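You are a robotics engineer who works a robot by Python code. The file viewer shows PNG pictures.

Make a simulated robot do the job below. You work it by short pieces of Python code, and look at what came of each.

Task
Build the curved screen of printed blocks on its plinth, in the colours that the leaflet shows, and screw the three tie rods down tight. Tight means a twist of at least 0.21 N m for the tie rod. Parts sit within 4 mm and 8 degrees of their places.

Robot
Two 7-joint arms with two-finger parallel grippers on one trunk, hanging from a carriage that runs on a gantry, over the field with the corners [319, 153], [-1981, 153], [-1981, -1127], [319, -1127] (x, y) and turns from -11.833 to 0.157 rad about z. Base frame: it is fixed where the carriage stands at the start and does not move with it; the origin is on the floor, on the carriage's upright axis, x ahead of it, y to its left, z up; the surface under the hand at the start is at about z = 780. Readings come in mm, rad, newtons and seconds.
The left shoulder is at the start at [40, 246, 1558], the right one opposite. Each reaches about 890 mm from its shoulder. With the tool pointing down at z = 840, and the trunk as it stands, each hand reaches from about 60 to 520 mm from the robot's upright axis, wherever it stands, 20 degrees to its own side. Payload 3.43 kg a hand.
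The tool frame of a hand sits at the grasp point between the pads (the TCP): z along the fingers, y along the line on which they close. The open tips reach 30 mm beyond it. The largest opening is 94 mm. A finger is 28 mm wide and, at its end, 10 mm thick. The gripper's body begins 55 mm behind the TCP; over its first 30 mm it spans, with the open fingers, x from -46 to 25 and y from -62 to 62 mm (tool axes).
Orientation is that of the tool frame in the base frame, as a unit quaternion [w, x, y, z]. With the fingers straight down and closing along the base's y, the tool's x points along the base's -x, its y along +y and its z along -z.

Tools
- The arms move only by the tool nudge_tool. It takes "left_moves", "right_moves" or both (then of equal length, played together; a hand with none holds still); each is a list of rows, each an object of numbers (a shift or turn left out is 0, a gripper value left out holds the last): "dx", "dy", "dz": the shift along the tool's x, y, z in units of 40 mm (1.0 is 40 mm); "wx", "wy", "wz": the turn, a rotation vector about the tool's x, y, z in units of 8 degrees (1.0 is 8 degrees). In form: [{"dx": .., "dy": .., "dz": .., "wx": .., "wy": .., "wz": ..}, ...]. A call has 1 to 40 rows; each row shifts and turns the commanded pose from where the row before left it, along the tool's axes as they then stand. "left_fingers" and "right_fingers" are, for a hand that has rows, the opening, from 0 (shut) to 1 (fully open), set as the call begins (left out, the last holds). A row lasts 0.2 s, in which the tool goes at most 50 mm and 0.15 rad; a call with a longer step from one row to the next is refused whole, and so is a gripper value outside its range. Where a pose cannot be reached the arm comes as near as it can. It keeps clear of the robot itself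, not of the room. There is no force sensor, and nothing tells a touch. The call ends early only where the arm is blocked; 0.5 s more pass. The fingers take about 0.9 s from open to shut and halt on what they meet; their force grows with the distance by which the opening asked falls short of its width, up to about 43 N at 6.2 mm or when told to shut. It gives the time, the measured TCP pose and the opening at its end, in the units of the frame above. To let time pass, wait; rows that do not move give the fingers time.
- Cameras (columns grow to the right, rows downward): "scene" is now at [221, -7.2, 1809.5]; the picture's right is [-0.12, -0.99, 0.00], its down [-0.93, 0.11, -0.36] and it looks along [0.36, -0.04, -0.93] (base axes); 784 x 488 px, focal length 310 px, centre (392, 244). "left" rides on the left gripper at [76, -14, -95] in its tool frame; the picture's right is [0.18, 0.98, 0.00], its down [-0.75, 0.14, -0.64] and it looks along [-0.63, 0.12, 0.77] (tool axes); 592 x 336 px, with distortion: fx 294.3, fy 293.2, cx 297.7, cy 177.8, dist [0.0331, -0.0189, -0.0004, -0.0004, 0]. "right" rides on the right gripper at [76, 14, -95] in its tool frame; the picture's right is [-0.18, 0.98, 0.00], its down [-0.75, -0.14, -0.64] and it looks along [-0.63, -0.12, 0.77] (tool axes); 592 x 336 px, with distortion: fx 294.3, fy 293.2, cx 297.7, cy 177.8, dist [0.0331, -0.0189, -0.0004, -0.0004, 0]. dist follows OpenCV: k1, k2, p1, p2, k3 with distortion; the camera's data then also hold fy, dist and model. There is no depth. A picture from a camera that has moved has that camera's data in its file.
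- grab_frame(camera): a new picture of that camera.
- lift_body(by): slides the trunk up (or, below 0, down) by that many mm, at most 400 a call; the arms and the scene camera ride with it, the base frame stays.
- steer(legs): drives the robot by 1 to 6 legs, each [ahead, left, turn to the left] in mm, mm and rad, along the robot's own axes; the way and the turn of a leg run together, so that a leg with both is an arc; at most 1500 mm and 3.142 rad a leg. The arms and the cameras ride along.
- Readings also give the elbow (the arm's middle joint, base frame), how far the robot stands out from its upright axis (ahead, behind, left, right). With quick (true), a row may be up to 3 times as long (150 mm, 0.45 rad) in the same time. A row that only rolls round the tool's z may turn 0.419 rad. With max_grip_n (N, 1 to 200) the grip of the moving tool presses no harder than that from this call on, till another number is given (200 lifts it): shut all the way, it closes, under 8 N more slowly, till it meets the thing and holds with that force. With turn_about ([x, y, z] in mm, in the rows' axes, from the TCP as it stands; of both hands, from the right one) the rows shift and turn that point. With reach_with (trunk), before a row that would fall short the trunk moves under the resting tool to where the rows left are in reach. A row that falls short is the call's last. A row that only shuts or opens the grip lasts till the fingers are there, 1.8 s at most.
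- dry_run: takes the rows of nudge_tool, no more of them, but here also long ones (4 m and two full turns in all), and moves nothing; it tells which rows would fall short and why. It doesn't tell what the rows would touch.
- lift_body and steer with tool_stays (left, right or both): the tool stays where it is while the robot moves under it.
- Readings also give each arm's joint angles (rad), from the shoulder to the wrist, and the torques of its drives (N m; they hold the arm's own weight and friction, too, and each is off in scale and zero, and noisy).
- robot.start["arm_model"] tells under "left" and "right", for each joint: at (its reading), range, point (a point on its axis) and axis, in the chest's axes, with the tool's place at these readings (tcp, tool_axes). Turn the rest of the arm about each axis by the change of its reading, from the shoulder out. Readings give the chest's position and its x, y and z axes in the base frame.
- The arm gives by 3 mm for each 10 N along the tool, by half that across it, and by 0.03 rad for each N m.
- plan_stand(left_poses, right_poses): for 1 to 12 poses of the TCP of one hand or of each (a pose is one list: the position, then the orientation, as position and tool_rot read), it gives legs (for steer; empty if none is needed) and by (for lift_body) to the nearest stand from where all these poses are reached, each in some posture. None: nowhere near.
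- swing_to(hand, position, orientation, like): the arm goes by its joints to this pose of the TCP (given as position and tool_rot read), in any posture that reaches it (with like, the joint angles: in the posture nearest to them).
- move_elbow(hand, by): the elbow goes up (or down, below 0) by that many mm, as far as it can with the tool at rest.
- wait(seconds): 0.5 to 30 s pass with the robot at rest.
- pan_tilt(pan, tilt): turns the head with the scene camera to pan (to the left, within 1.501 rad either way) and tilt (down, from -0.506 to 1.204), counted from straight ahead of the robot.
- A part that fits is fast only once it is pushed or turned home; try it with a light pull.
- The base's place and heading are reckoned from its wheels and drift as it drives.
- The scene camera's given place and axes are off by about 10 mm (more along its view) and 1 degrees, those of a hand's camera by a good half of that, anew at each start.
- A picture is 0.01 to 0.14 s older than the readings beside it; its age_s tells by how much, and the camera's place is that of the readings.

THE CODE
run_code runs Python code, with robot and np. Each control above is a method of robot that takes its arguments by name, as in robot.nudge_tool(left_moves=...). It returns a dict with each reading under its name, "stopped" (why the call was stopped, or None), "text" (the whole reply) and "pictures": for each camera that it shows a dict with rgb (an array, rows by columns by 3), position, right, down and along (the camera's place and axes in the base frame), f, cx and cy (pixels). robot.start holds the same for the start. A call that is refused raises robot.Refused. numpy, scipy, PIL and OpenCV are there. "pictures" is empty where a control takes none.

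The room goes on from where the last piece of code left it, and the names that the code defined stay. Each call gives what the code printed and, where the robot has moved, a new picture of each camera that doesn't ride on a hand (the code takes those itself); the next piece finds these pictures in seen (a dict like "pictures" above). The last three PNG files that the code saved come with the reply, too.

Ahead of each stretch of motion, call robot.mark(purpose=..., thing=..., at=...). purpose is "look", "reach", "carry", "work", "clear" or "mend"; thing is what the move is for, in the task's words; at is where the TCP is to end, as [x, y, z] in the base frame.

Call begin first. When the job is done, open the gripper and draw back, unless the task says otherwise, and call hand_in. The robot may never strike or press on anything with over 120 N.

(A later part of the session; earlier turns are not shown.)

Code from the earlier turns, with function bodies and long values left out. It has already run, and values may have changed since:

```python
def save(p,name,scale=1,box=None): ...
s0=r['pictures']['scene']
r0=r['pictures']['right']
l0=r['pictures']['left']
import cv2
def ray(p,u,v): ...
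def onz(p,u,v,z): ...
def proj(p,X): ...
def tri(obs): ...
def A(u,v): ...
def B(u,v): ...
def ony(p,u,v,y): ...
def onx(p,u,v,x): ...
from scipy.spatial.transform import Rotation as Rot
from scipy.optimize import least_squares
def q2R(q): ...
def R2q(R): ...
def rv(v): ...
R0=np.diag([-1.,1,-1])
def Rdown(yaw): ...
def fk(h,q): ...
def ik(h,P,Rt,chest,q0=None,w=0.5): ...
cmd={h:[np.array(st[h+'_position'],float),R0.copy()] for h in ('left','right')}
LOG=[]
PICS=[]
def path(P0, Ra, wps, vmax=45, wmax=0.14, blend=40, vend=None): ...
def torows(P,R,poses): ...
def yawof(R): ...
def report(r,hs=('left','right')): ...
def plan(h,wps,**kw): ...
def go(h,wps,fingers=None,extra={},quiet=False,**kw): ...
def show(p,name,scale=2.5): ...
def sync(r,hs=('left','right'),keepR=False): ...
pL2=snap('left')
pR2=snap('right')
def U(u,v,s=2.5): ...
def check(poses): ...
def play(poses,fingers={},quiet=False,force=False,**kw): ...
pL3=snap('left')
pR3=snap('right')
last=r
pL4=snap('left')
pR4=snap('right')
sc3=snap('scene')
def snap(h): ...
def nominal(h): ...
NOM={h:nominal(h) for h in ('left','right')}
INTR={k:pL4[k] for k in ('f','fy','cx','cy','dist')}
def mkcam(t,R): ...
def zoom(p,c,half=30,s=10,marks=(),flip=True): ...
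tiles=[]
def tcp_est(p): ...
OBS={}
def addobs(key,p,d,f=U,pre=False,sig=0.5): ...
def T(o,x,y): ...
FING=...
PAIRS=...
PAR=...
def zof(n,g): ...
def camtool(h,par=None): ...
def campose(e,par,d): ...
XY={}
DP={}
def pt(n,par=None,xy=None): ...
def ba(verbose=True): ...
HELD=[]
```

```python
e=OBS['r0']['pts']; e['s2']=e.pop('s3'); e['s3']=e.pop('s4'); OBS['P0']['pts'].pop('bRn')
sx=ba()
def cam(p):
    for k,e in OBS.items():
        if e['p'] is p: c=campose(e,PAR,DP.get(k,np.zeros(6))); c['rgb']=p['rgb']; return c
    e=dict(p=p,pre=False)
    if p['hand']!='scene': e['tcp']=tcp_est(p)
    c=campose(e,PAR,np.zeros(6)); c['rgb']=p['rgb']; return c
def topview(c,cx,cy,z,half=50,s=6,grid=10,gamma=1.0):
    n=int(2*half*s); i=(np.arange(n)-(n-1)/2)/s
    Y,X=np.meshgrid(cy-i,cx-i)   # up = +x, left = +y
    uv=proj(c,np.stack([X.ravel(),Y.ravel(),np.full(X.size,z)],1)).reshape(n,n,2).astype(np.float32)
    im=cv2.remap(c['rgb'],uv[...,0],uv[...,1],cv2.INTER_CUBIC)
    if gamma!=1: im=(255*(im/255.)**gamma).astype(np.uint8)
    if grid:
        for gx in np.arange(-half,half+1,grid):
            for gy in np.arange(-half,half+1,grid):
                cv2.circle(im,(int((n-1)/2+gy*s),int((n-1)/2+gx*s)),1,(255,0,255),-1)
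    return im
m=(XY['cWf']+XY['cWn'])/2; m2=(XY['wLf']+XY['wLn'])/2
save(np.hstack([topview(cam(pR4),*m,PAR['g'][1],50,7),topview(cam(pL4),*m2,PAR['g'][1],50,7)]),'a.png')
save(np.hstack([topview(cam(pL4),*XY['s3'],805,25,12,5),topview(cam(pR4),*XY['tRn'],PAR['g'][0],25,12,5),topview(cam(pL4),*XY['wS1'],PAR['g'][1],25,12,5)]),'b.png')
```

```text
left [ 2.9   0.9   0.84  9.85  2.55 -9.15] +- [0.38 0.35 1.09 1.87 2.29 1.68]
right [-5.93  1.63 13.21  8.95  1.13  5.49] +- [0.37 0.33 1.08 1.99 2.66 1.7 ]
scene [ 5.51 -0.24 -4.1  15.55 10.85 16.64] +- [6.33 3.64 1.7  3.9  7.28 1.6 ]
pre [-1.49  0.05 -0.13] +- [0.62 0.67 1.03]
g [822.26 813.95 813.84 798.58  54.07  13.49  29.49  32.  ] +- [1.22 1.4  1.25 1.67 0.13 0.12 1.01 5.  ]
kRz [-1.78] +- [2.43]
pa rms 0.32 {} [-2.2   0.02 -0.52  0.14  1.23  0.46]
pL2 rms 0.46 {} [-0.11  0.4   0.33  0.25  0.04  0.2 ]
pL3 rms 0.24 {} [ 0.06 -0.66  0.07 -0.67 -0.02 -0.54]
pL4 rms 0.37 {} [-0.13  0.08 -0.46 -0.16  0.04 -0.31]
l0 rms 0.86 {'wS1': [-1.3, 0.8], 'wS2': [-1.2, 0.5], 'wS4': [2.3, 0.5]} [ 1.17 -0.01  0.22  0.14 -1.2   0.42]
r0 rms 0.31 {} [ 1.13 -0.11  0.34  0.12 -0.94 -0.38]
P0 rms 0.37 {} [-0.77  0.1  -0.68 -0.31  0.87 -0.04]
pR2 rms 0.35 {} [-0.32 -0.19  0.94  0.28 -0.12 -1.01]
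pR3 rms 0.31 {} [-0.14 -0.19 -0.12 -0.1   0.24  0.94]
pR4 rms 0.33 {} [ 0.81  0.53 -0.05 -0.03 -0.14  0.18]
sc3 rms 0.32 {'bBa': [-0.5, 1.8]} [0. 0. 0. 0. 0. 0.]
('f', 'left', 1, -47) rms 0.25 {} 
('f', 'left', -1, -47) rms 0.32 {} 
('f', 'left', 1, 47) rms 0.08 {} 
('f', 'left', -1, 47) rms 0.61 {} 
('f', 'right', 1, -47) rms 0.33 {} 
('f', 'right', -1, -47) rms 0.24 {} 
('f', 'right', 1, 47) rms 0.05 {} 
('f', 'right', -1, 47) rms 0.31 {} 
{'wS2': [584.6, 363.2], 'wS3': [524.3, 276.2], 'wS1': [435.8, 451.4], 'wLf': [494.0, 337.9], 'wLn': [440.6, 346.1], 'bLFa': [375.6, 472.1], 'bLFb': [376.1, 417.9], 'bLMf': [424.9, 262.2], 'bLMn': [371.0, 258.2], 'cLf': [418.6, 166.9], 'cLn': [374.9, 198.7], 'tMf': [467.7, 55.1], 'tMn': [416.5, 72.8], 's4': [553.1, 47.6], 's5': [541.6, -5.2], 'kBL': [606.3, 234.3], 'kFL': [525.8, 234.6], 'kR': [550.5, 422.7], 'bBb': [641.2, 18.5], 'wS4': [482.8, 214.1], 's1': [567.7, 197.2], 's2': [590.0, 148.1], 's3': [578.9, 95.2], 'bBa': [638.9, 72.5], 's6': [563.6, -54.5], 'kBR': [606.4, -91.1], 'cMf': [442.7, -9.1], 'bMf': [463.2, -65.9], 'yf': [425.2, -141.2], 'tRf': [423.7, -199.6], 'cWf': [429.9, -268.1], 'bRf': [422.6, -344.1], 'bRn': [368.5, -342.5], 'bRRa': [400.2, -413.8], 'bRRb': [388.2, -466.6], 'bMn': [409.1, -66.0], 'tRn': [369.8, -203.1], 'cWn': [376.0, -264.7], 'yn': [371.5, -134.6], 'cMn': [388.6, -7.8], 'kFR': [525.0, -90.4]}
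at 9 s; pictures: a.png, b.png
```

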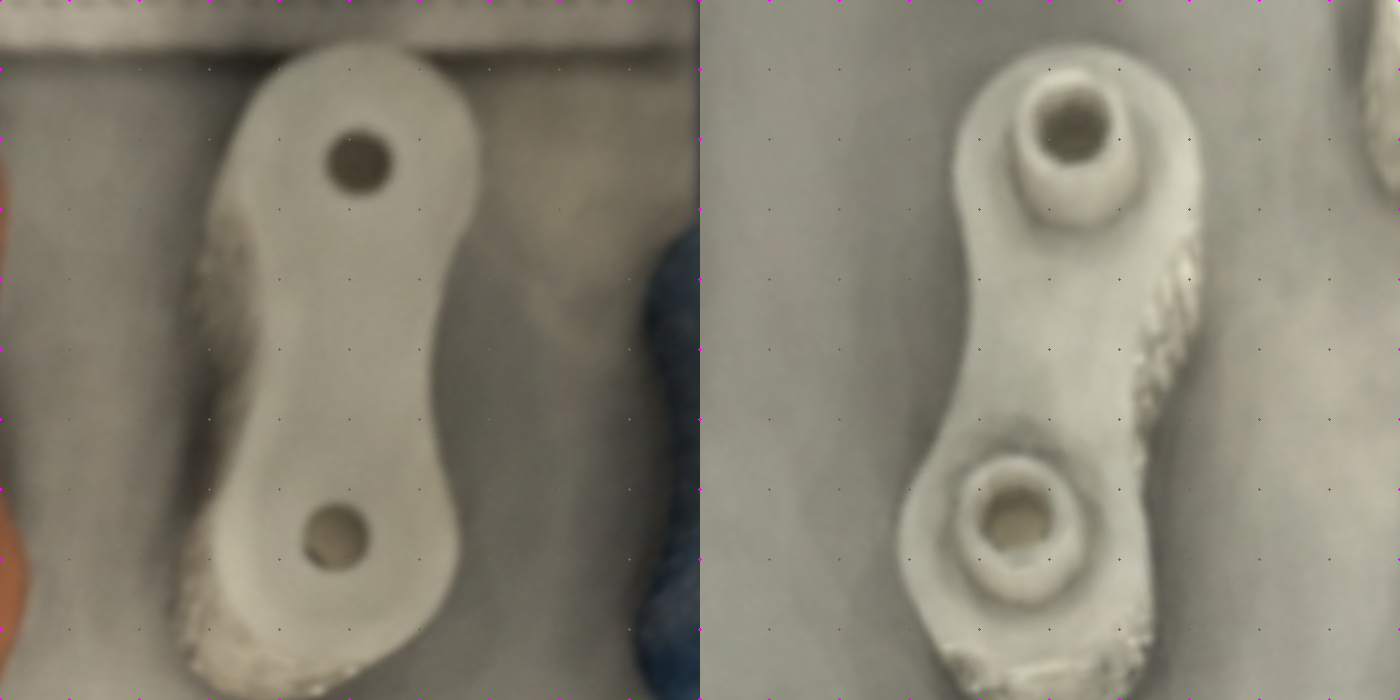

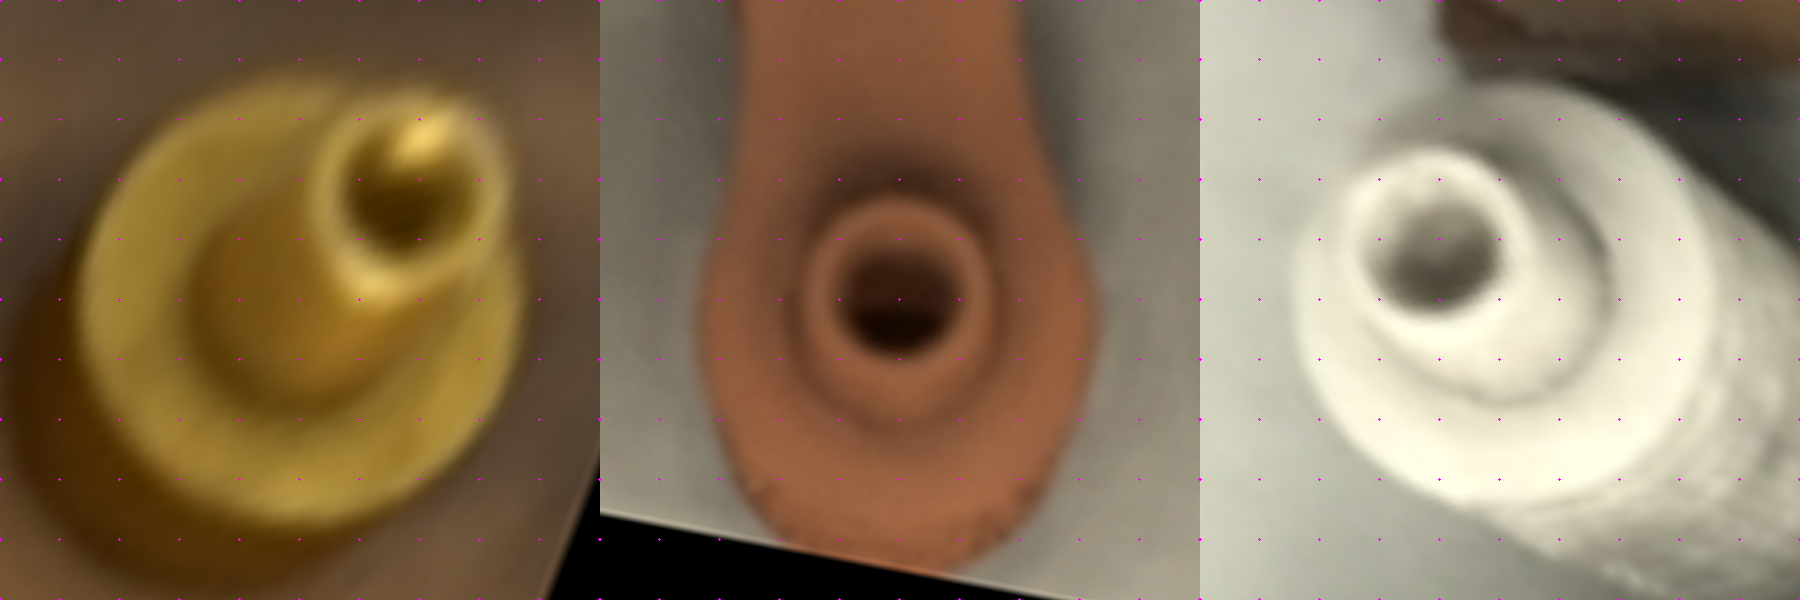

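```python
def enh(a,lo=None,hi=None):
    g=a.astype(float); lo=np.percentile(g,3) if lo is None else lo; hi=np.percentile(g,97) if hi is None else hi
    return np.clip((g-lo)/(hi-lo)*255,0,255).astype(np.uint8)
ims=[]
for p in (PICS[1],pL2,pL3):
    a=np.ascontiguousarray(p['rgb'][::-1,::-1])[40:240,160:320]; ims.append(cv2.resize(enh(a,110,230),None,fx=4,fy=4,interpolation=cv2.INTER_CUBIC))
save(np.hstack(ims),'a.png')
save(enh(l0['rgb'][60:270,230:350],60,230),'b.png',5)
save(enh(sc3['rgb'][180:330,0:260],60,200),'c.png',5)
for h,pts in (('left',[(250,130),(1245,250),(175,85),(1390,230),(1455,110),(1395,30)]),('right',[(135,185),(1372,63),(1445,20)])):
    c=mkcam(*camtool(h))
    print(h,[onx(c,*U(*q),25).round(1) for q in pts],[onz(c,*U(*q),-55).round(1) for q in pts])
print('floor corner',onz(cam(l0),*B(586,220),0),'table',onz(cam(pL4),*U(700,250),780),onz(cam(pL4),*U(1000,288),780),onz(cam(l0),*B(590,232),780))
```

```text
left [array([ 25. ,  43.3, -55.9]), array([ 25. , -45. , -56.2]), array([ 25. ,  48.7, -59.7]), array([ 25. , -53.5, -59.5]), array([ 25. , -51.5, -69. ]), array([ 25. , -44.9, -73.5])] [array([ 23.8,  44.6, -55. ]), array([ 23.4, -45.9, -55. ]), array([ 17.7,  57.2, -55. ]), array([ 18.1, -58.6, -55. ]), array([ -4.8, -72.3, -55. ]), array([-23.2, -72.8, -55. ])]
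right [array([ 25. ,  44.3, -55. ]), array([ 25. , -42.1, -55.3]), array([ 25. , -46.1, -58.3])] [array([ 25. ,  44.3, -55. ]), array([ 24.4, -42.9, -55. ]), array([ 18.8, -54.7, -55. ])]
floor corner [702.96 560.55   0.  ] table [658.07 397.41 780.  ] [660.1  238.19 780.  ] [321.39 509.87 780.  ]
at 9 s; pictures: a.png, b.png, c.png
```

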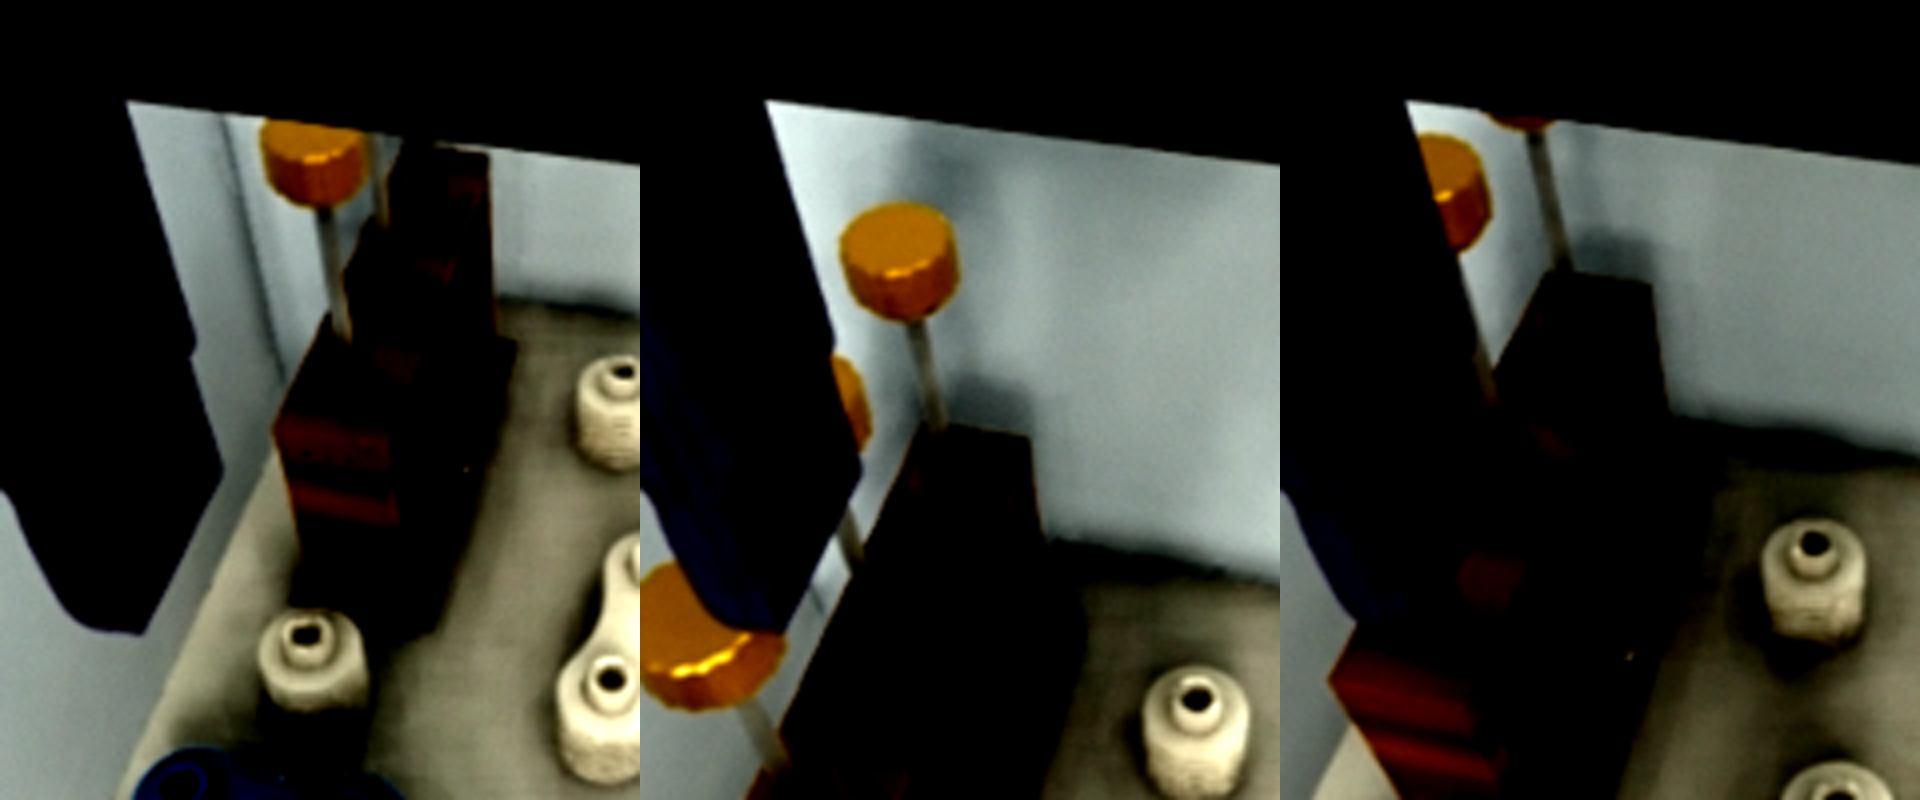

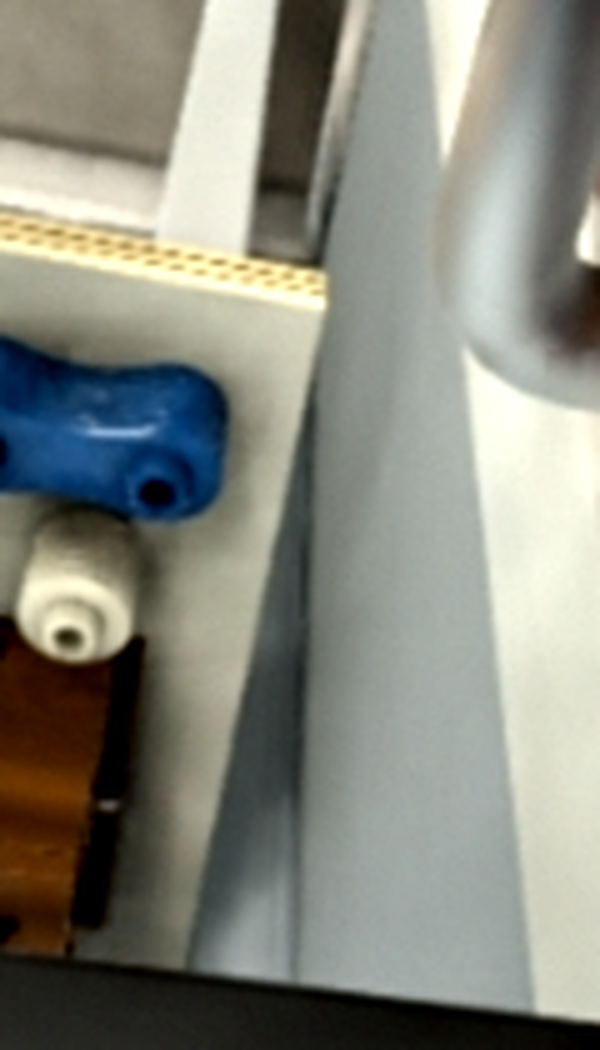

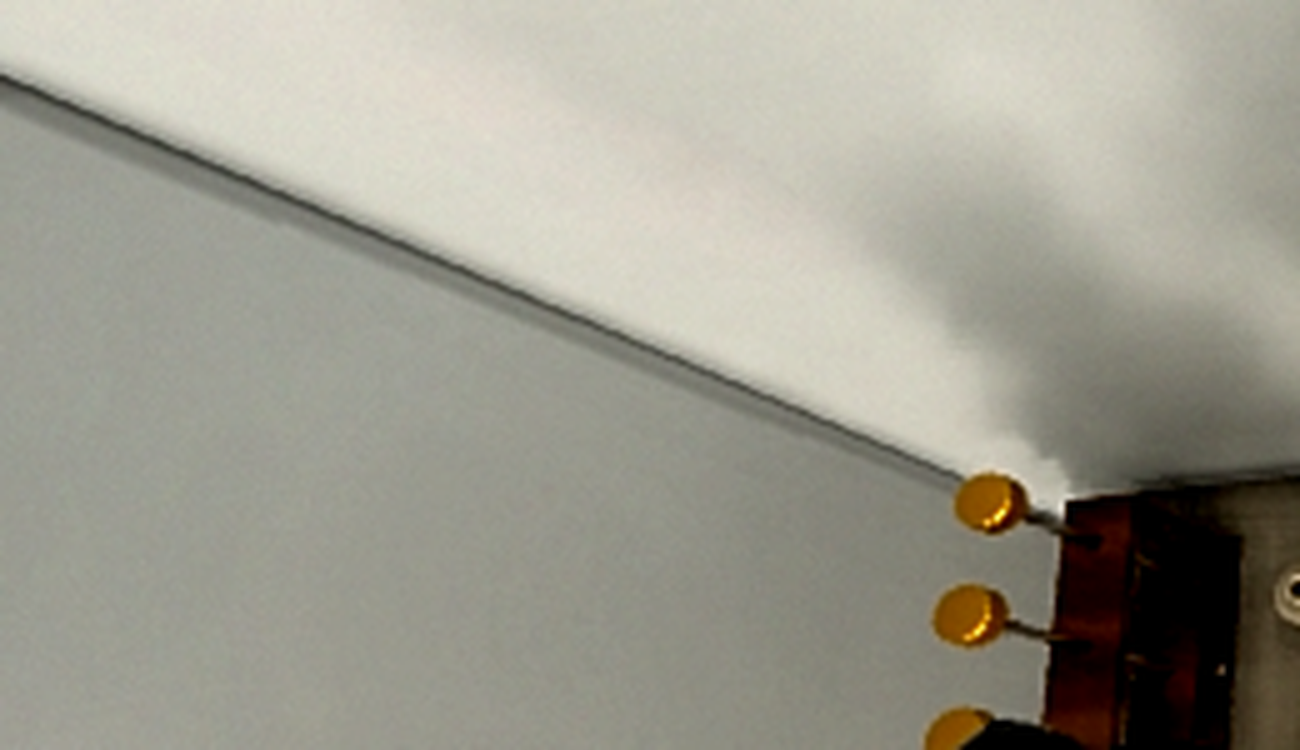

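```python
def V(x,y): return (591-(160+(x+.5)/4-.5),335-(40+(y+.5)/4-.5))
s0['hand']='scene'
L=[(cam(PICS[1]),V(224,130)),(cam(PICS[1]),V(280,370)),(cam(pL2),V(818-640,605)),(cam(l0),(230+300/5-.4,60+900/5-.4)),(cam(l0),(230+306/5-.4,60+600/5-.4)),(cam(sc3),(20/5-.4,180+83/5-.4)),(cam(sc3),(900/5-.4,180+453/5-.4)),(cam(s0),B(300,393))]
Aa=[];bb=[]
for c,uv in L:
    d=ray(c,*uv)[:2]; n=np.array([-d[1],d[0]])/np.linalg.norm(d); Aa.append(n); bb.append(n@np.array(c['position'])[:2])
    print([onx(c,*uv,x)[1].round(1) for x in (660,680,700)])
x=np.linalg.lstsq(np.array(Aa),np.array(bb),rcond=None)[0]; print(x,np.array(Aa)@x-bb)
```

```text
[np.float64(557.5), np.float64(568.0), np.float64(578.6)]
[np.float64(556.7), np.float64(567.2), np.float64(577.7)]
[np.float64(554.5), np.float64(571.0), np.float64(587.4)]
[np.float64(561.5), np.float64(564.6), np.float64(567.7)]
[np.float64(558.4), np.float64(561.4), np.float64(564.4)]
[np.float64(541.7), np.float64(581.0), np.float64(620.2)]
[np.float64(544.6), np.float64(584.0), np.float64(623.5)]
[np.float64(552.9), np.float64(578.7), np.float64(604.6)]
[668.56 561.5 ] [-0.42  0.26 -0.04 -1.34  1.81  1.36  0.02 -1.5 ]
at 9 s; pictures: none, as the robot has not moved
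```

```python
WALL=668
def mid(a,b): return (XY[a]+XY[b])/2
def ang(a,b): d=XY[a]-XY[b]; return np.degrees(np.arctan2(d[1],d[0]))   # direction from b to a
def where(h,gain=0.0,pr=True):
    p=snap(h); P,R=tcp_est(p); d=P-cmd[h][0]; w=Rot.from_matrix(R@cmd[h][1].T).as_rotvec()
    if pr: print(h,'est',P,'d',d,'drot',np.degrees(w),'w',last[h+'_width'])
    if gain: cmd[h]=[cmd[h][0]+gain*d,rv(gain*w)@cmd[h][1]]
    return p
where('left',0.8); where('right',0.8)
ZG=820.
gR=np.r_[mid('tRf','tRn'),ZG]; yR=ang('tRf','tRn'); gL=np.r_[mid('wLf','wLn'),ZG]; yL=ang('wLf','wLn')
print(gR,yR,gL,yL)
robot.mark(purpose='reach',thing='terracotta block and white block',at=gR.tolist())
r=play({'right':plan('right',[(gR+[0,0,70],Rdown(yR)),(gR,None)],vmax=25,blend=25),'left':plan('left',[(gL+[0,0,70],Rdown(yL)),(gL,None)],vmax=25,blend=25)},{'right':45,'left':48})
pL5=where('left'); pR5=where('right'); show(pL5,'a.png',2); show(pR5,'b.png',2)
```

```text
left est [430.06 333.28 944.82] d [ 0.06 -1.72  0.62] drot [-0.07  0.    0.18] w 93.9
right est [ 385.68 -215.93  939.14] d [ 0.68 -0.93 -0.06] drot [-0.01  0.01  0.23] w 93.9
[ 396.78 -201.35  820.  ] 3.662959335468672 [467.29 342.   820.  ] -8.805342536672896
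right pos [ 397.6 -200.7  821.5] d [0.82 0.65 1.5 ] drot(deg) [-0.12  0.11 -0.46] yaw 3.2 w 44.9 elb [64.9, -283.8, 1132.3] q [-0.476, 0.127, -0.199, 1.801, -0.072, -1.311, 0.251]
left pos [468.3 342.6 819.9] d [ 1.01  0.6  -0.1 ] drot(deg) [ 0.14  0.33 -0.03] yaw -8.8 w 48.1 elb [155.0, 206.9, 1109.8] q [-0.204, -0.15, 0.318, 1.613, 0.389, -1.36, -0.881]
 t 10.7 chest [153.9, 0.3, 1446.8] stopped None
left est [467.6  342.01 819.67] d [ 0.31  0.01 -0.33] drot [0.12 0.27 0.01] w 48.1
right est [ 397.37 -199.89  821.03] d [0.59 1.46 1.03] drot [-0.11  0.12 -0.39] w 44.9
at 11 s; pictures: scene, a.png, b.png
```

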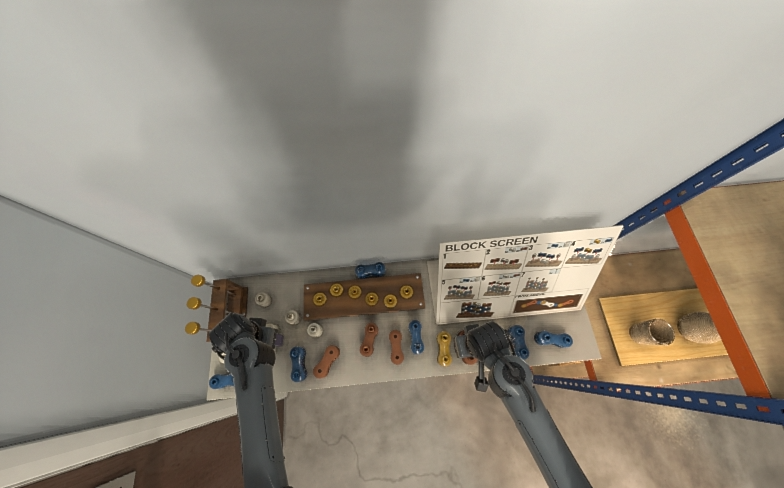

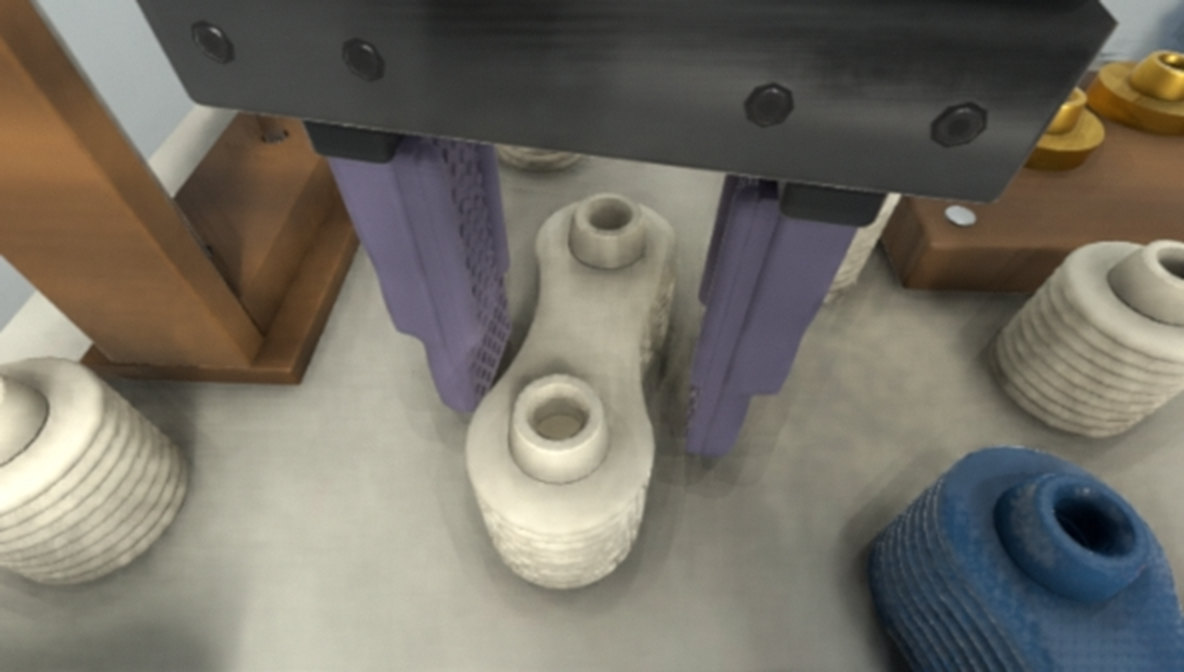

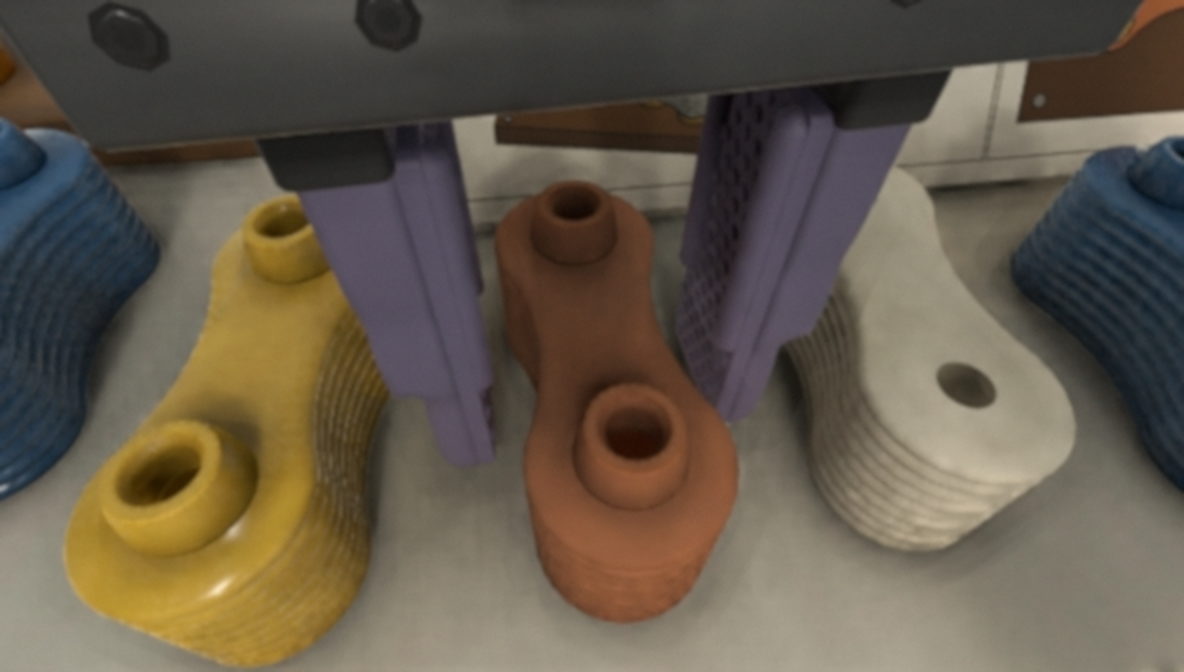

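```python
from scipy.ndimage import map_coordinates, gaussian_filter
TH=np.linspace(0,2*np.pi,48,endpoint=False)
def ring(c,X,rad=5.0,srch=3.0,sign=1,n=None,dr=0.6,ths=None):
    # X: guessed 3D centre; n: plane normal; returns refined X, score
    g=c.get('_g')
    if g is None: g=c['_g']=np.log(gaussian_filter(c['rgb'].astype(float).mean(2),0.5)+8)
    if n is None: e1,e2=np.array([1.,0,0]),np.array([0,1.,0])
    else: e1=np.cross([0,1.,0],n); e1/=np.linalg.norm(e1); e2=np.cross(n,e1)
    th=TH if ths is None else ths
    dirs=np.cos(th)[:,None]*e1+np.sin(th)[:,None]*e2
    best=np.array(X,float)
    for step,rng in ((0.5,srch),(0.1,0.5)):
        o=np.arange(-rng,rng+1e-6,step); O=(o[:,None,None]*e1+o[None,:,None]*e2).reshape(-1,3)+best
        def samp(r):
            uv=proj(c,(O[:,None,:]+r*dirs[None]).reshape(-1,3)); return map_coordinates(g,[uv[:,1],uv[:,0]],order=1,mode='nearest').reshape(len(O),-1)
        d=sign*(samp(rad+dr)-samp(rad-dr)); sc=(np.sign(d)*np.sqrt(np.abs(d))).mean(1)
        best=O[np.argmax(sc)]
    return best,sc.max()
def tile(c,X,label='',radii=(5.0,7.2),half=14,s=10,X0=None):
    im=topview(c,X[0],X[1],X[2],half,s,0); im=enh(im,np.percentile(im,1),np.percentile(im,99.5)); m=(im.shape[0]-1)/2
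    for r in radii:
        for t in TH[::2]: cv2.circle(im,(int(round(m+r*s*np.cos(t))),int(round(m+r*s*np.sin(t)))),1,(0,255,0),-1)
    if X0 is not None: cv2.drawMarker(im,(int(m-(X0[1]-X[1])*s),int(m-(X0[0]-X[0])*s)),(255,0,0),cv2.MARKER_CROSS,10,1)
    cv2.putText(im,label,(3,14),cv2.FONT_HERSHEY_SIMPLEX,0.5,(255,0,255),1,cv2.LINE_AA)
    return im
def sheet(ts,name,ncol=5):
    ts=list(ts); ncol=min(ncol,len(ts))
    while len(ts)%ncol: ts.append(np.zeros_like(ts[0]))
    save(np.vstack([np.hstack(ts[i:i+ncol]) for i in range(0,len(ts),ncol)]),name)
def find(p,names,srch=3.0):
    c=cam(p); out={}; ts=[]
    for n in names:
        X0=pt(n); rad=4.5 if n[0]=='c' else 5.2
        X,sc=ring(c,X0,rad,srch); out[n]=proj(c,X)[0]
        ts.append(tile(c,X,'%s %.1f %.1f s%.2f'%(n,*(X-X0)[:2],sc),(rad,7.2),X0=X0))
    return out,ts
oL,t1=find(pL5,['wLf','wLn','bLMf']); oR,t2=find(pR5,['tRf','tRn','yn','cWn'])
o3,t3=find(pL4,['wLf','wLn','wS1','wS3','wS4','s3','bLFa','bLMf']); o4,t4=find(pR4,['tRf','tRn','yn','cWn','s5'])
sheet(t1+t2+t3+t4,'a.png')
```

```text
at 11 s; pictures: a.png
```

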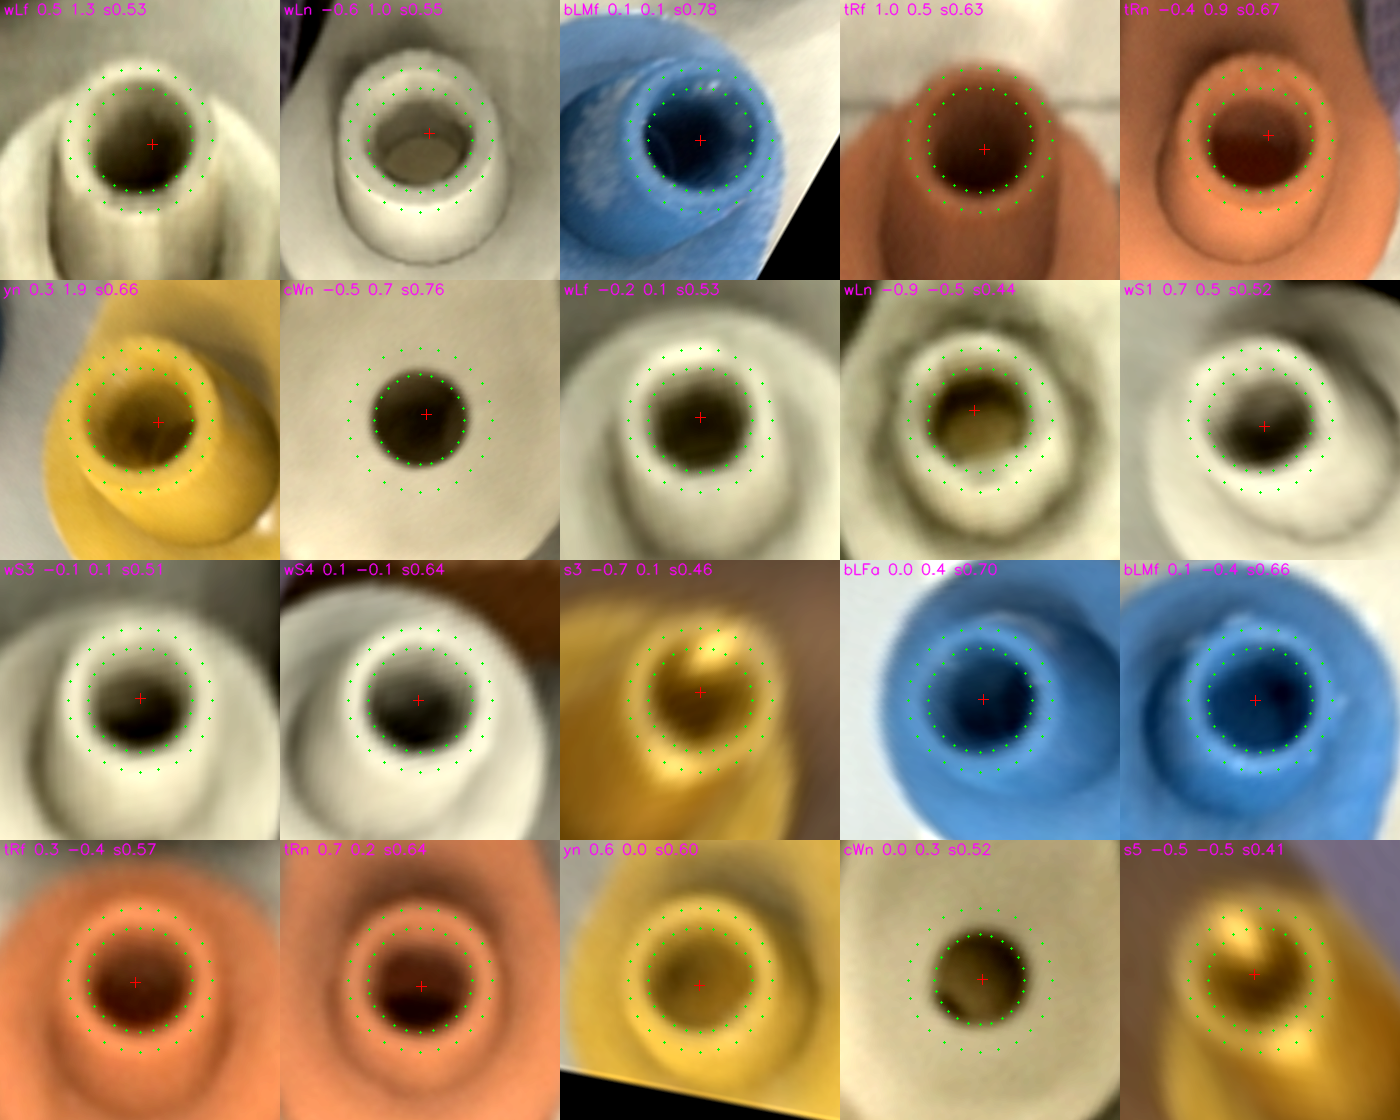

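```python
def find(p,names,srch=3.0):
    c=cam(p); out={}; ts=[]
    for n in names:
        X0=pt(n); rad=4.8 if n[0]=='c' else 5.6
        X,sc=ring(c,X0,rad,srch); out[n]=proj(c,X)[0]
        ts.append(tile(c,X,'%s %.1f %.1f s%.2f'%(n,*(X-X0)[:2],sc),(rad,7.6),X0=X0))
    return out,ts
oL,t1=find(pL5,['wLf','wLn','bLMf']); oR,t2=find(pR5,['tRf','tRn','yn','cWn'])
oL['kFL']=U(960,216,2)
addobs('pL5',pL5,oL,f=None,sig=0.7); addobs('pR5',pR5,oR,f=None,sig=0.7)
for k in ('pL2','pL3','pL4','pR2','pR3','pR4','pa','r0'):
    e=OBS[k]; ns=[n for n,uv in e['pts'].items() if n[0] not in 'ks' and 10<uv[0]<581 and 10<uv[1]<325]
    o,_=find(e['p'],ns,1.5); e['pts'].update(o)
sx=ba()
def grip(hs,**kw):
    return play({h:[tuple(cmd[h])] for h in hs},{h:0 for h in hs},force=True,**kw)
robot.mark(purpose='reach',thing='terracotta block and white block',at=gR.tolist())
r=grip(['left','right'])
pL6=where('left'); pR6=where('right')
INH={}
def inhand(p,guess,rad=5.6,srch=4,n=None):
    # guess: stud centres in the tool frame
    h=p['hand']; c=mkcam(*camtool(h)); c['rgb']=p['rgb']; out=[]; ts=[]
    for g in guess:
        X,sc=ring(c,np.array(g,float),rad,srch,n=n); out.append(X)
        ts.append(tile(c,X,'%s %.1f %.1f %.1f s%.2f'%(h[0],*X,sc),(rad,7.6),X0=g))
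    return np.array(out),ts
ts=[]
for p in (pL6,pR6):
    z=tcp_est(p)[0][2]-PAR['g'][0]; o,t=inhand(p,[(27,0,z),(-27,0,z)]); ts+=t; INH[p['hand']]=o; print(o,np.linalg.norm(o[0]-o[1]))
sheet(ts,'a.png'); show(pR6,'b.png',2)
```

```text
left [  2.88   0.4    0.66   7.06   3.15 -10.25] +- [0.34 0.3  1.08 1.5  1.84 1.5 ]
right [-6.17  1.31 13.15  6.55  3.02  5.02] +- [0.31 0.29 1.06 1.61 2.02 1.55]
scene [ 5.06  1.04 -4.02 15.01 10.32 16.88] +- [6.18 3.53 1.64 3.78 7.08 1.39]
pre [-1.23  0.2  -0.21] +- [0.6  0.65 1.  ]
g [822.8  813.49 813.65 798.29  54.1   13.47  29.5   32.  ] +- [1.12 1.24 1.15 1.3  0.12 0.12 1.01 5.  ]
kRz [-1.36] +- [2.29]
pa rms 0.18 {} [-2.31 -0.06 -0.51  0.    1.32  0.39]
pL2 rms 0.42 {'wS4': [-1.5, -0.3]} [ 0.04  0.48  0.31  0.22 -0.09  0.55]
pL3 rms 0.24 {} [-0.06 -0.54  0.22 -0.69  0.01 -0.57]
pL4 rms 0.17 {} [-0.24  0.24 -0.25  0.09  0.13 -0.04]
l0 rms 0.80 {'wS2': [-1.3, 0.6], 'wS4': [1.7, 0.6]} [ 1.19 -0.07  0.41 -0.04 -1.46  0.29]
r0 rms 0.30 {} [ 1.08  0.04  0.22  0.12 -0.9  -0.36]
P0 rms 0.44 {'s3': [-0.4, -1.3]} [-0.74  0.09 -0.38 -0.5   0.84 -0.05]
pR2 rms 0.30 {} [-0.01 -0.23  0.7   0.31 -0.18 -0.48]
pR3 rms 0.25 {} [-0.18 -0.01 -0.19 -0.03  0.19  0.54]
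pR4 rms 0.27 {} [ 0.24  0.92  0.25  0.31  0.02 -0.09]
sc3 rms 0.32 {'bBa': [-0.6, 1.7]} [ 0. -0. -0.  0. -0. -0.]
pL5 rms 1.24 {'wLn': [-0.0, 3.3]} [ 0.08 -0.42 -0.14  0.16  0.1  -0.4 ]
pR5 rms 0.19 {} [ 0.13 -0.26 -0.64 -0.13 -0.03  0.11]
('f', 'left', 1, -47) rms 0.16 {} 
('f', 'left', -1, -47) rms 0.41 {} 
('f', 'left', 1, 47) rms 0.17 {} 
('f', 'left', -1, 47) rms 0.50 {} 
('f', 'right', 1, -47) rms 0.43 {} 
('f', 'right', -1, -47) rms 0.08 {} 
('f', 'right', 1, 47) rms 0.08 {} 
('f', 'right', -1, 47) rms 0.33 {} 
{'wS2': [584.3, 364.1], 'wS3': [524.1, 276.9], 'wS1': [436.3, 452.4], 'wLf': [493.5, 338.6], 'wLn': [439.9, 346.3], 'bLFa': [375.3, 473.1], 'bLFb': [376.5, 419.0], 'bLMf': [425.2, 262.4], 'bLMn': [371.2, 258.9], 'cLf': [418.9, 167.8], 'cLn': [375.0, 199.4], 'tMf': [467.7, 55.8], 'tMn': [416.6, 73.7], 's4': [553.1, 48.6], 's5': [541.5, -4.2], 'kBL': [606.3, 235.2], 'kFL': [525.8, 235.4], 'kR': [550.3, 423.6], 'bBb': [641.7, 19.5], 'wS4': [482.5, 214.7], 's1': [567.6, 198.3], 's2': [590.0, 149.1], 's3': [578.8, 96.2], 'bBa': [639.1, 73.6], 's6': [563.4, -53.6], 'kBR': [606.3, -90.2], 'cMf': [442.7, -8.1], 'bMf': [463.3, -65.3], 'yf': [425.4, -140.4], 'tRf': [423.5, -199.2], 'cWf': [429.6, -267.4], 'bRf': [422.7, -343.4], 'bRn': [368.6, -341.8], 'bRRa': [400.0, -412.8], 'bRRb': [388.1, -465.6], 'bMn': [409.2, -65.4], 'tRn': [369.6, -202.3], 'cWn': [375.6, -264.0], 'yn': [371.7, -133.8], 'cMn': [388.6, -7.0], 'kFR': [525.2, -89.6]}
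left pos [468.  341.8 820.1] d [ 0.71 -0.2   0.1 ] drot(deg) [ 0.13  0.22 -0.03] yaw -8.8 w 26.0 elb [153.7, 206.5, 1113.4] q [-0.206, -0.148, 0.314, 1.618, 0.393, -1.361, -0.88]
right pos [ 397.5 -200.7  821.9] d [0.72 0.65 1.9 ] drot(deg) [-0.01  0.23 -0.46] yaw 3.2 w 25.5 elb [64.9, -283.8, 1132.3] q [-0.476, 0.126, -0.197, 1.801, -0.073, -1.314, 0.25]
 t 11.9 chest [154.0, 0.3, 1446.8] stopped None
left est [467.84 342.   820.34] d [ 0.55 -0.    0.34] drot [0.2  0.17 0.  ] w 26.0
right est [ 397.22 -200.05  821.27] d [0.45 1.3  1.27] drot [-0.07  0.23 -0.37] w 25.5
[[ 29.5   -0.2   -2.45]
 [-26.8    0.1   -2.45]] 56.30079928384676
[[ 27.5   -0.4   -1.53]
 [-27.5   -0.3   -1.53]] 55.00009090901578
at 12 s; pictures: scene, a.png, b.png
```

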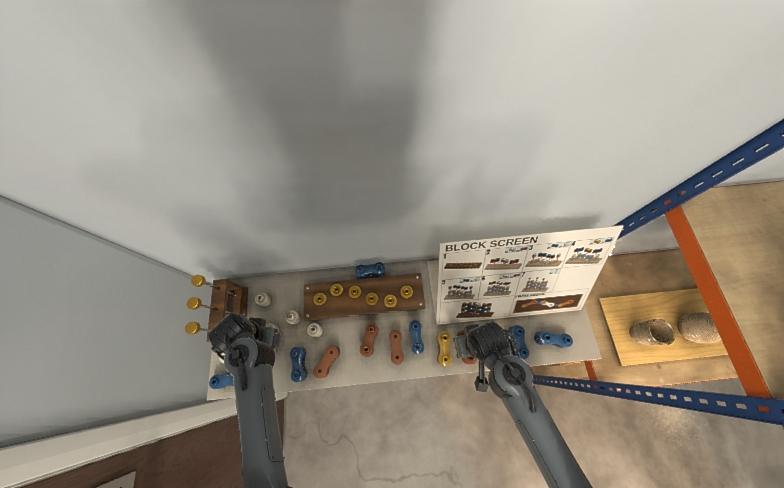

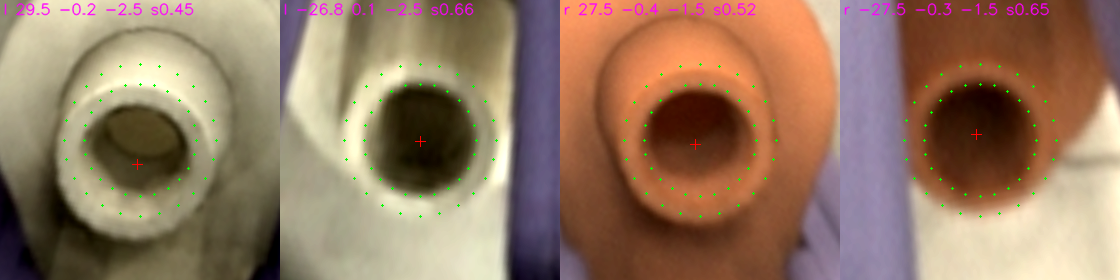

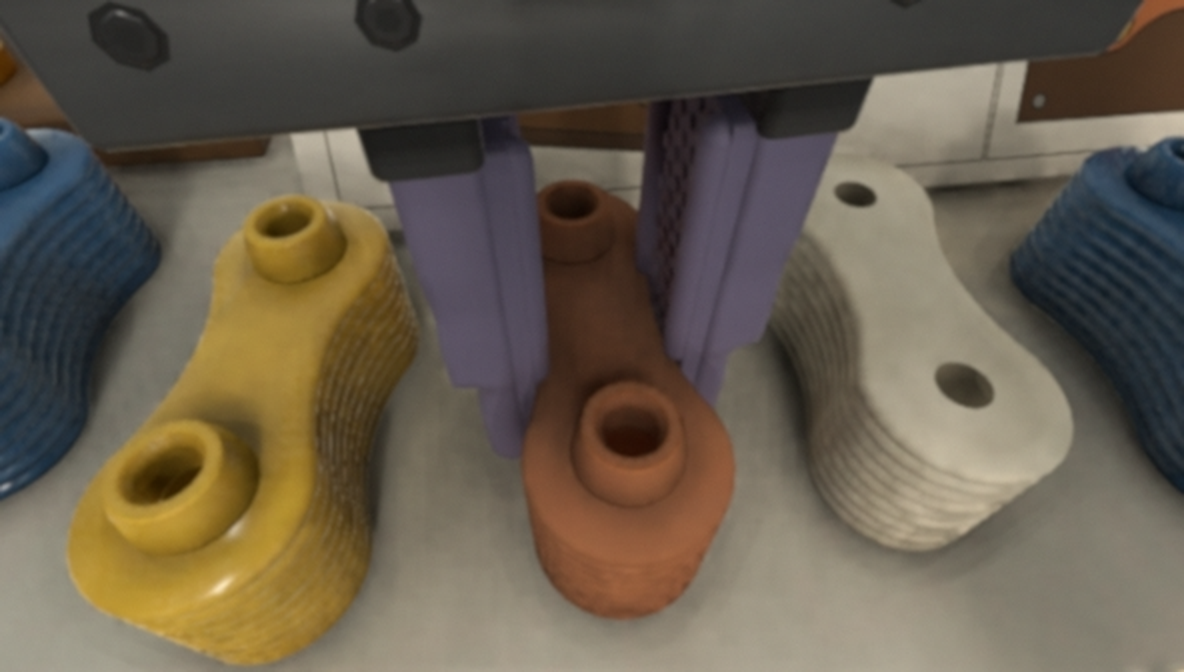

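```python
OBS['pL5']['pts'].pop('wLn')
INH['left']=np.array([[27.1,-0.1,-2.5],[-26.9,0,-2.5]])
HB={'left':40.3,'right':41.3}   # TCP height above the held block's underside
def target(h,near,far,zbot):
    # near: stud on the camera side
    o=INH[h]; cm=o.mean(0); a=o[1]-o[0]
    yaw=ang(far,near)-yawof_vec(R0@a)
    R=Rdown(yaw); P=np.r_[mid(near,far),0]-R@np.array([cm[0],cm[1],0]); P[2]=zbot+HB[h]
    return P,R
def yawof_vec(v): return np.degrees(np.arctan2(v[1],v[0]))
where('right',0.8,pr=False)
P,R=target('right','s5','s6',805); print(P,yawof(R))
c0=cmd['right'][0]
robot.mark(purpose='carry',thing='terracotta block to studs 5 and 6',at=P.tolist())
r=go('right',[(c0+[0,0,72],None),((450,-85,895),Rdown(-35)),(P+[0,0,45],R),(P+[0,0,20],None)],blend=[22,50,20],vmax=40)
p=pR7=where('right'); show(p,'a.png',2)
o,ts=find(p,['s4']); sheet(ts,'b.png')
for n in ('s3','s4','s5','s6','kFR','kBR'): print(n,(np.array([591,335])-proj(cam(p),pt(n))[0]+.5)*2-.5)
```

```text
[552.79 -28.76 846.3 ] -66.22417771715385
right pos [552.5 -28.7 865.4] d [-0.29  0.06 -0.9 ] drot(deg) [ 0.03 -0.16  0.21] yaw -66.0 w 25.2 elb [241.2, -198.4, 1115.6] q [0.07, -0.098, -0.588, 1.382, 0.497, -1.482, 1.253]
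 t 14.8 chest [154.0, 0.4, 1446.8] stopped None
right est [552.16 -28.26 865.34] d [-0.63  0.5  -0.96] drot [ 0.06 -0.16  0.27] w 25.2
code15:4: RuntimeWarning: invalid value encountered in divide
  return np.clip((g-lo)/(hi-lo)*255,0,255).astype(np.uint8)
code15:4: RuntimeWarning: invalid value encountered in cast
  return np.clip((g-lo)/(hi-lo)*255,0,255).astype(np.uint8)
s3 [ 201.84 1181.03]
s4 [486.42 833.78]
s5 [614.7  539.87]
s6 [573.   348.92]
kFR [712.07 312.86]
kBR [480.23 270.92]
at 15 s; pictures: scene, a.png, b.png
```

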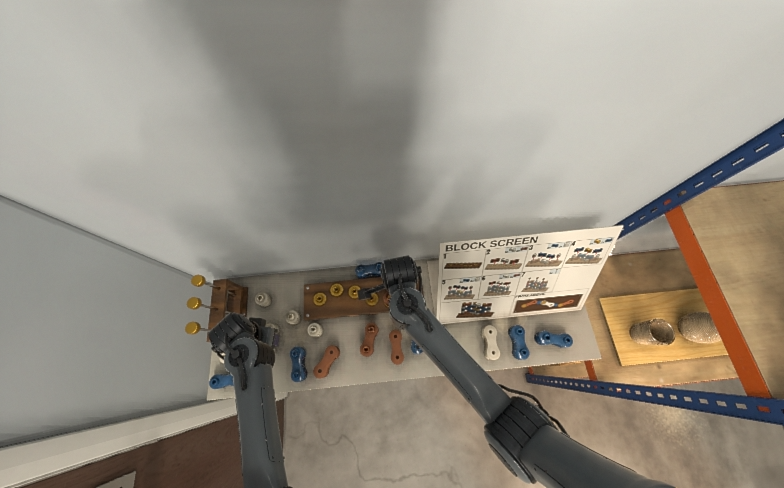

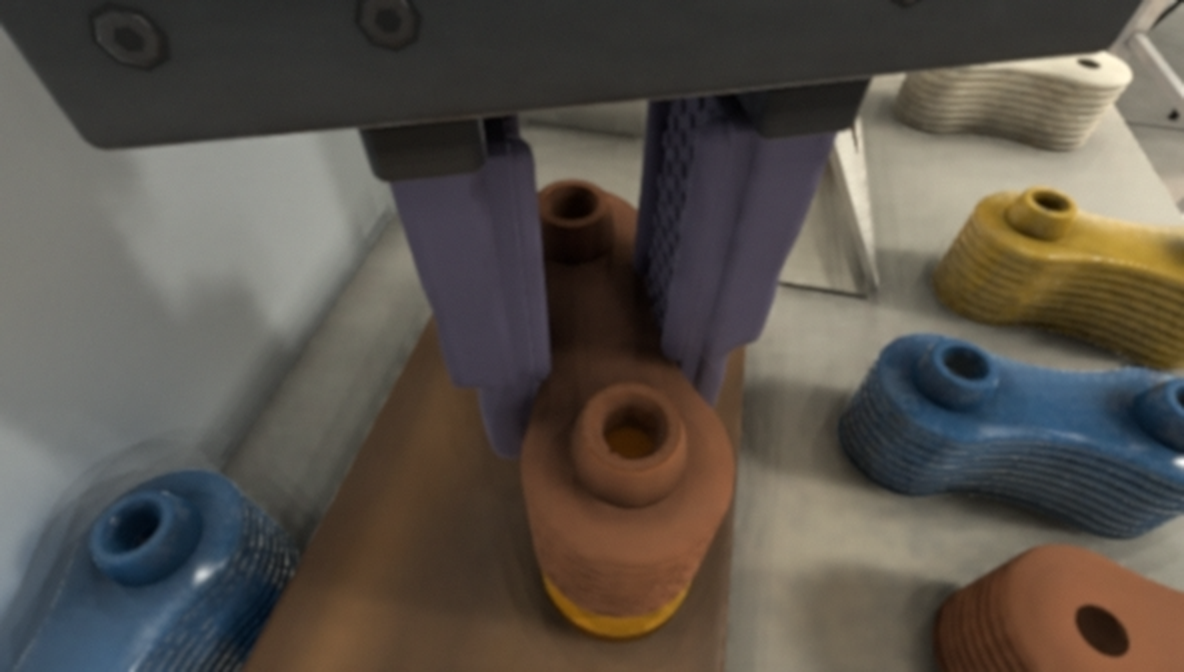

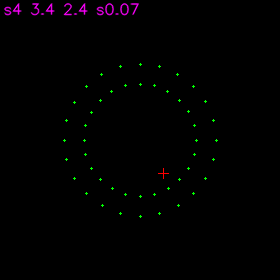

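```python
def overlay(p,circles,name,scale=2.5,box=None):
    c=cam(p); im=cv2.resize(np.ascontiguousarray(p['rgb'][::-1,::-1]),None,fx=scale,fy=scale,interpolation=cv2.INTER_CUBIC)
    for X,r,col in circles:
        uv=proj(c,np.array(X)+r*np.stack([np.cos(TH),np.sin(TH),0*TH],1)); uv=(np.array([591,335])-uv+.5)*scale-.5
        for q in uv:
            if np.all(np.abs(q)<1e4): cv2.circle(im,(int(round(q[0]*8)),int(round(q[1]*8))),9,col,-1,cv2.LINE_AA,3)
    if box: im=im[box[1]:box[3],box[0]:box[2]]
    save(im,name)
o,ts=find(pR7,['bBb','bMf','yf','cMf','cWn']); sheet(ts,'b.png')
addobs('pR7',pR7,o,f=None,sig=0.7); sx=ba(False); print(PAR['right'],PAR['g'],DP['pR7'],XY['s5'],XY['s6'])
overlay(pR7,[(np.r_[XY['s5'],805],18.3,(0,255,0)),(np.r_[XY['s5'],824],17.5,(255,0,0))],'a.png',4,(900,700,1700,1344))
```

```text
[-6.11  1.37 13.09  6.43  3.15  5.62] [823.04 813.99 813.84 798.39  54.03  13.49  29.52  32.  ] [ 0.38  0.44  0.03  0.08 -0.23 -0.22] [541.37  -4.35] [563.14 -53.74]
at 15 s; pictures: b.png, a.png
```

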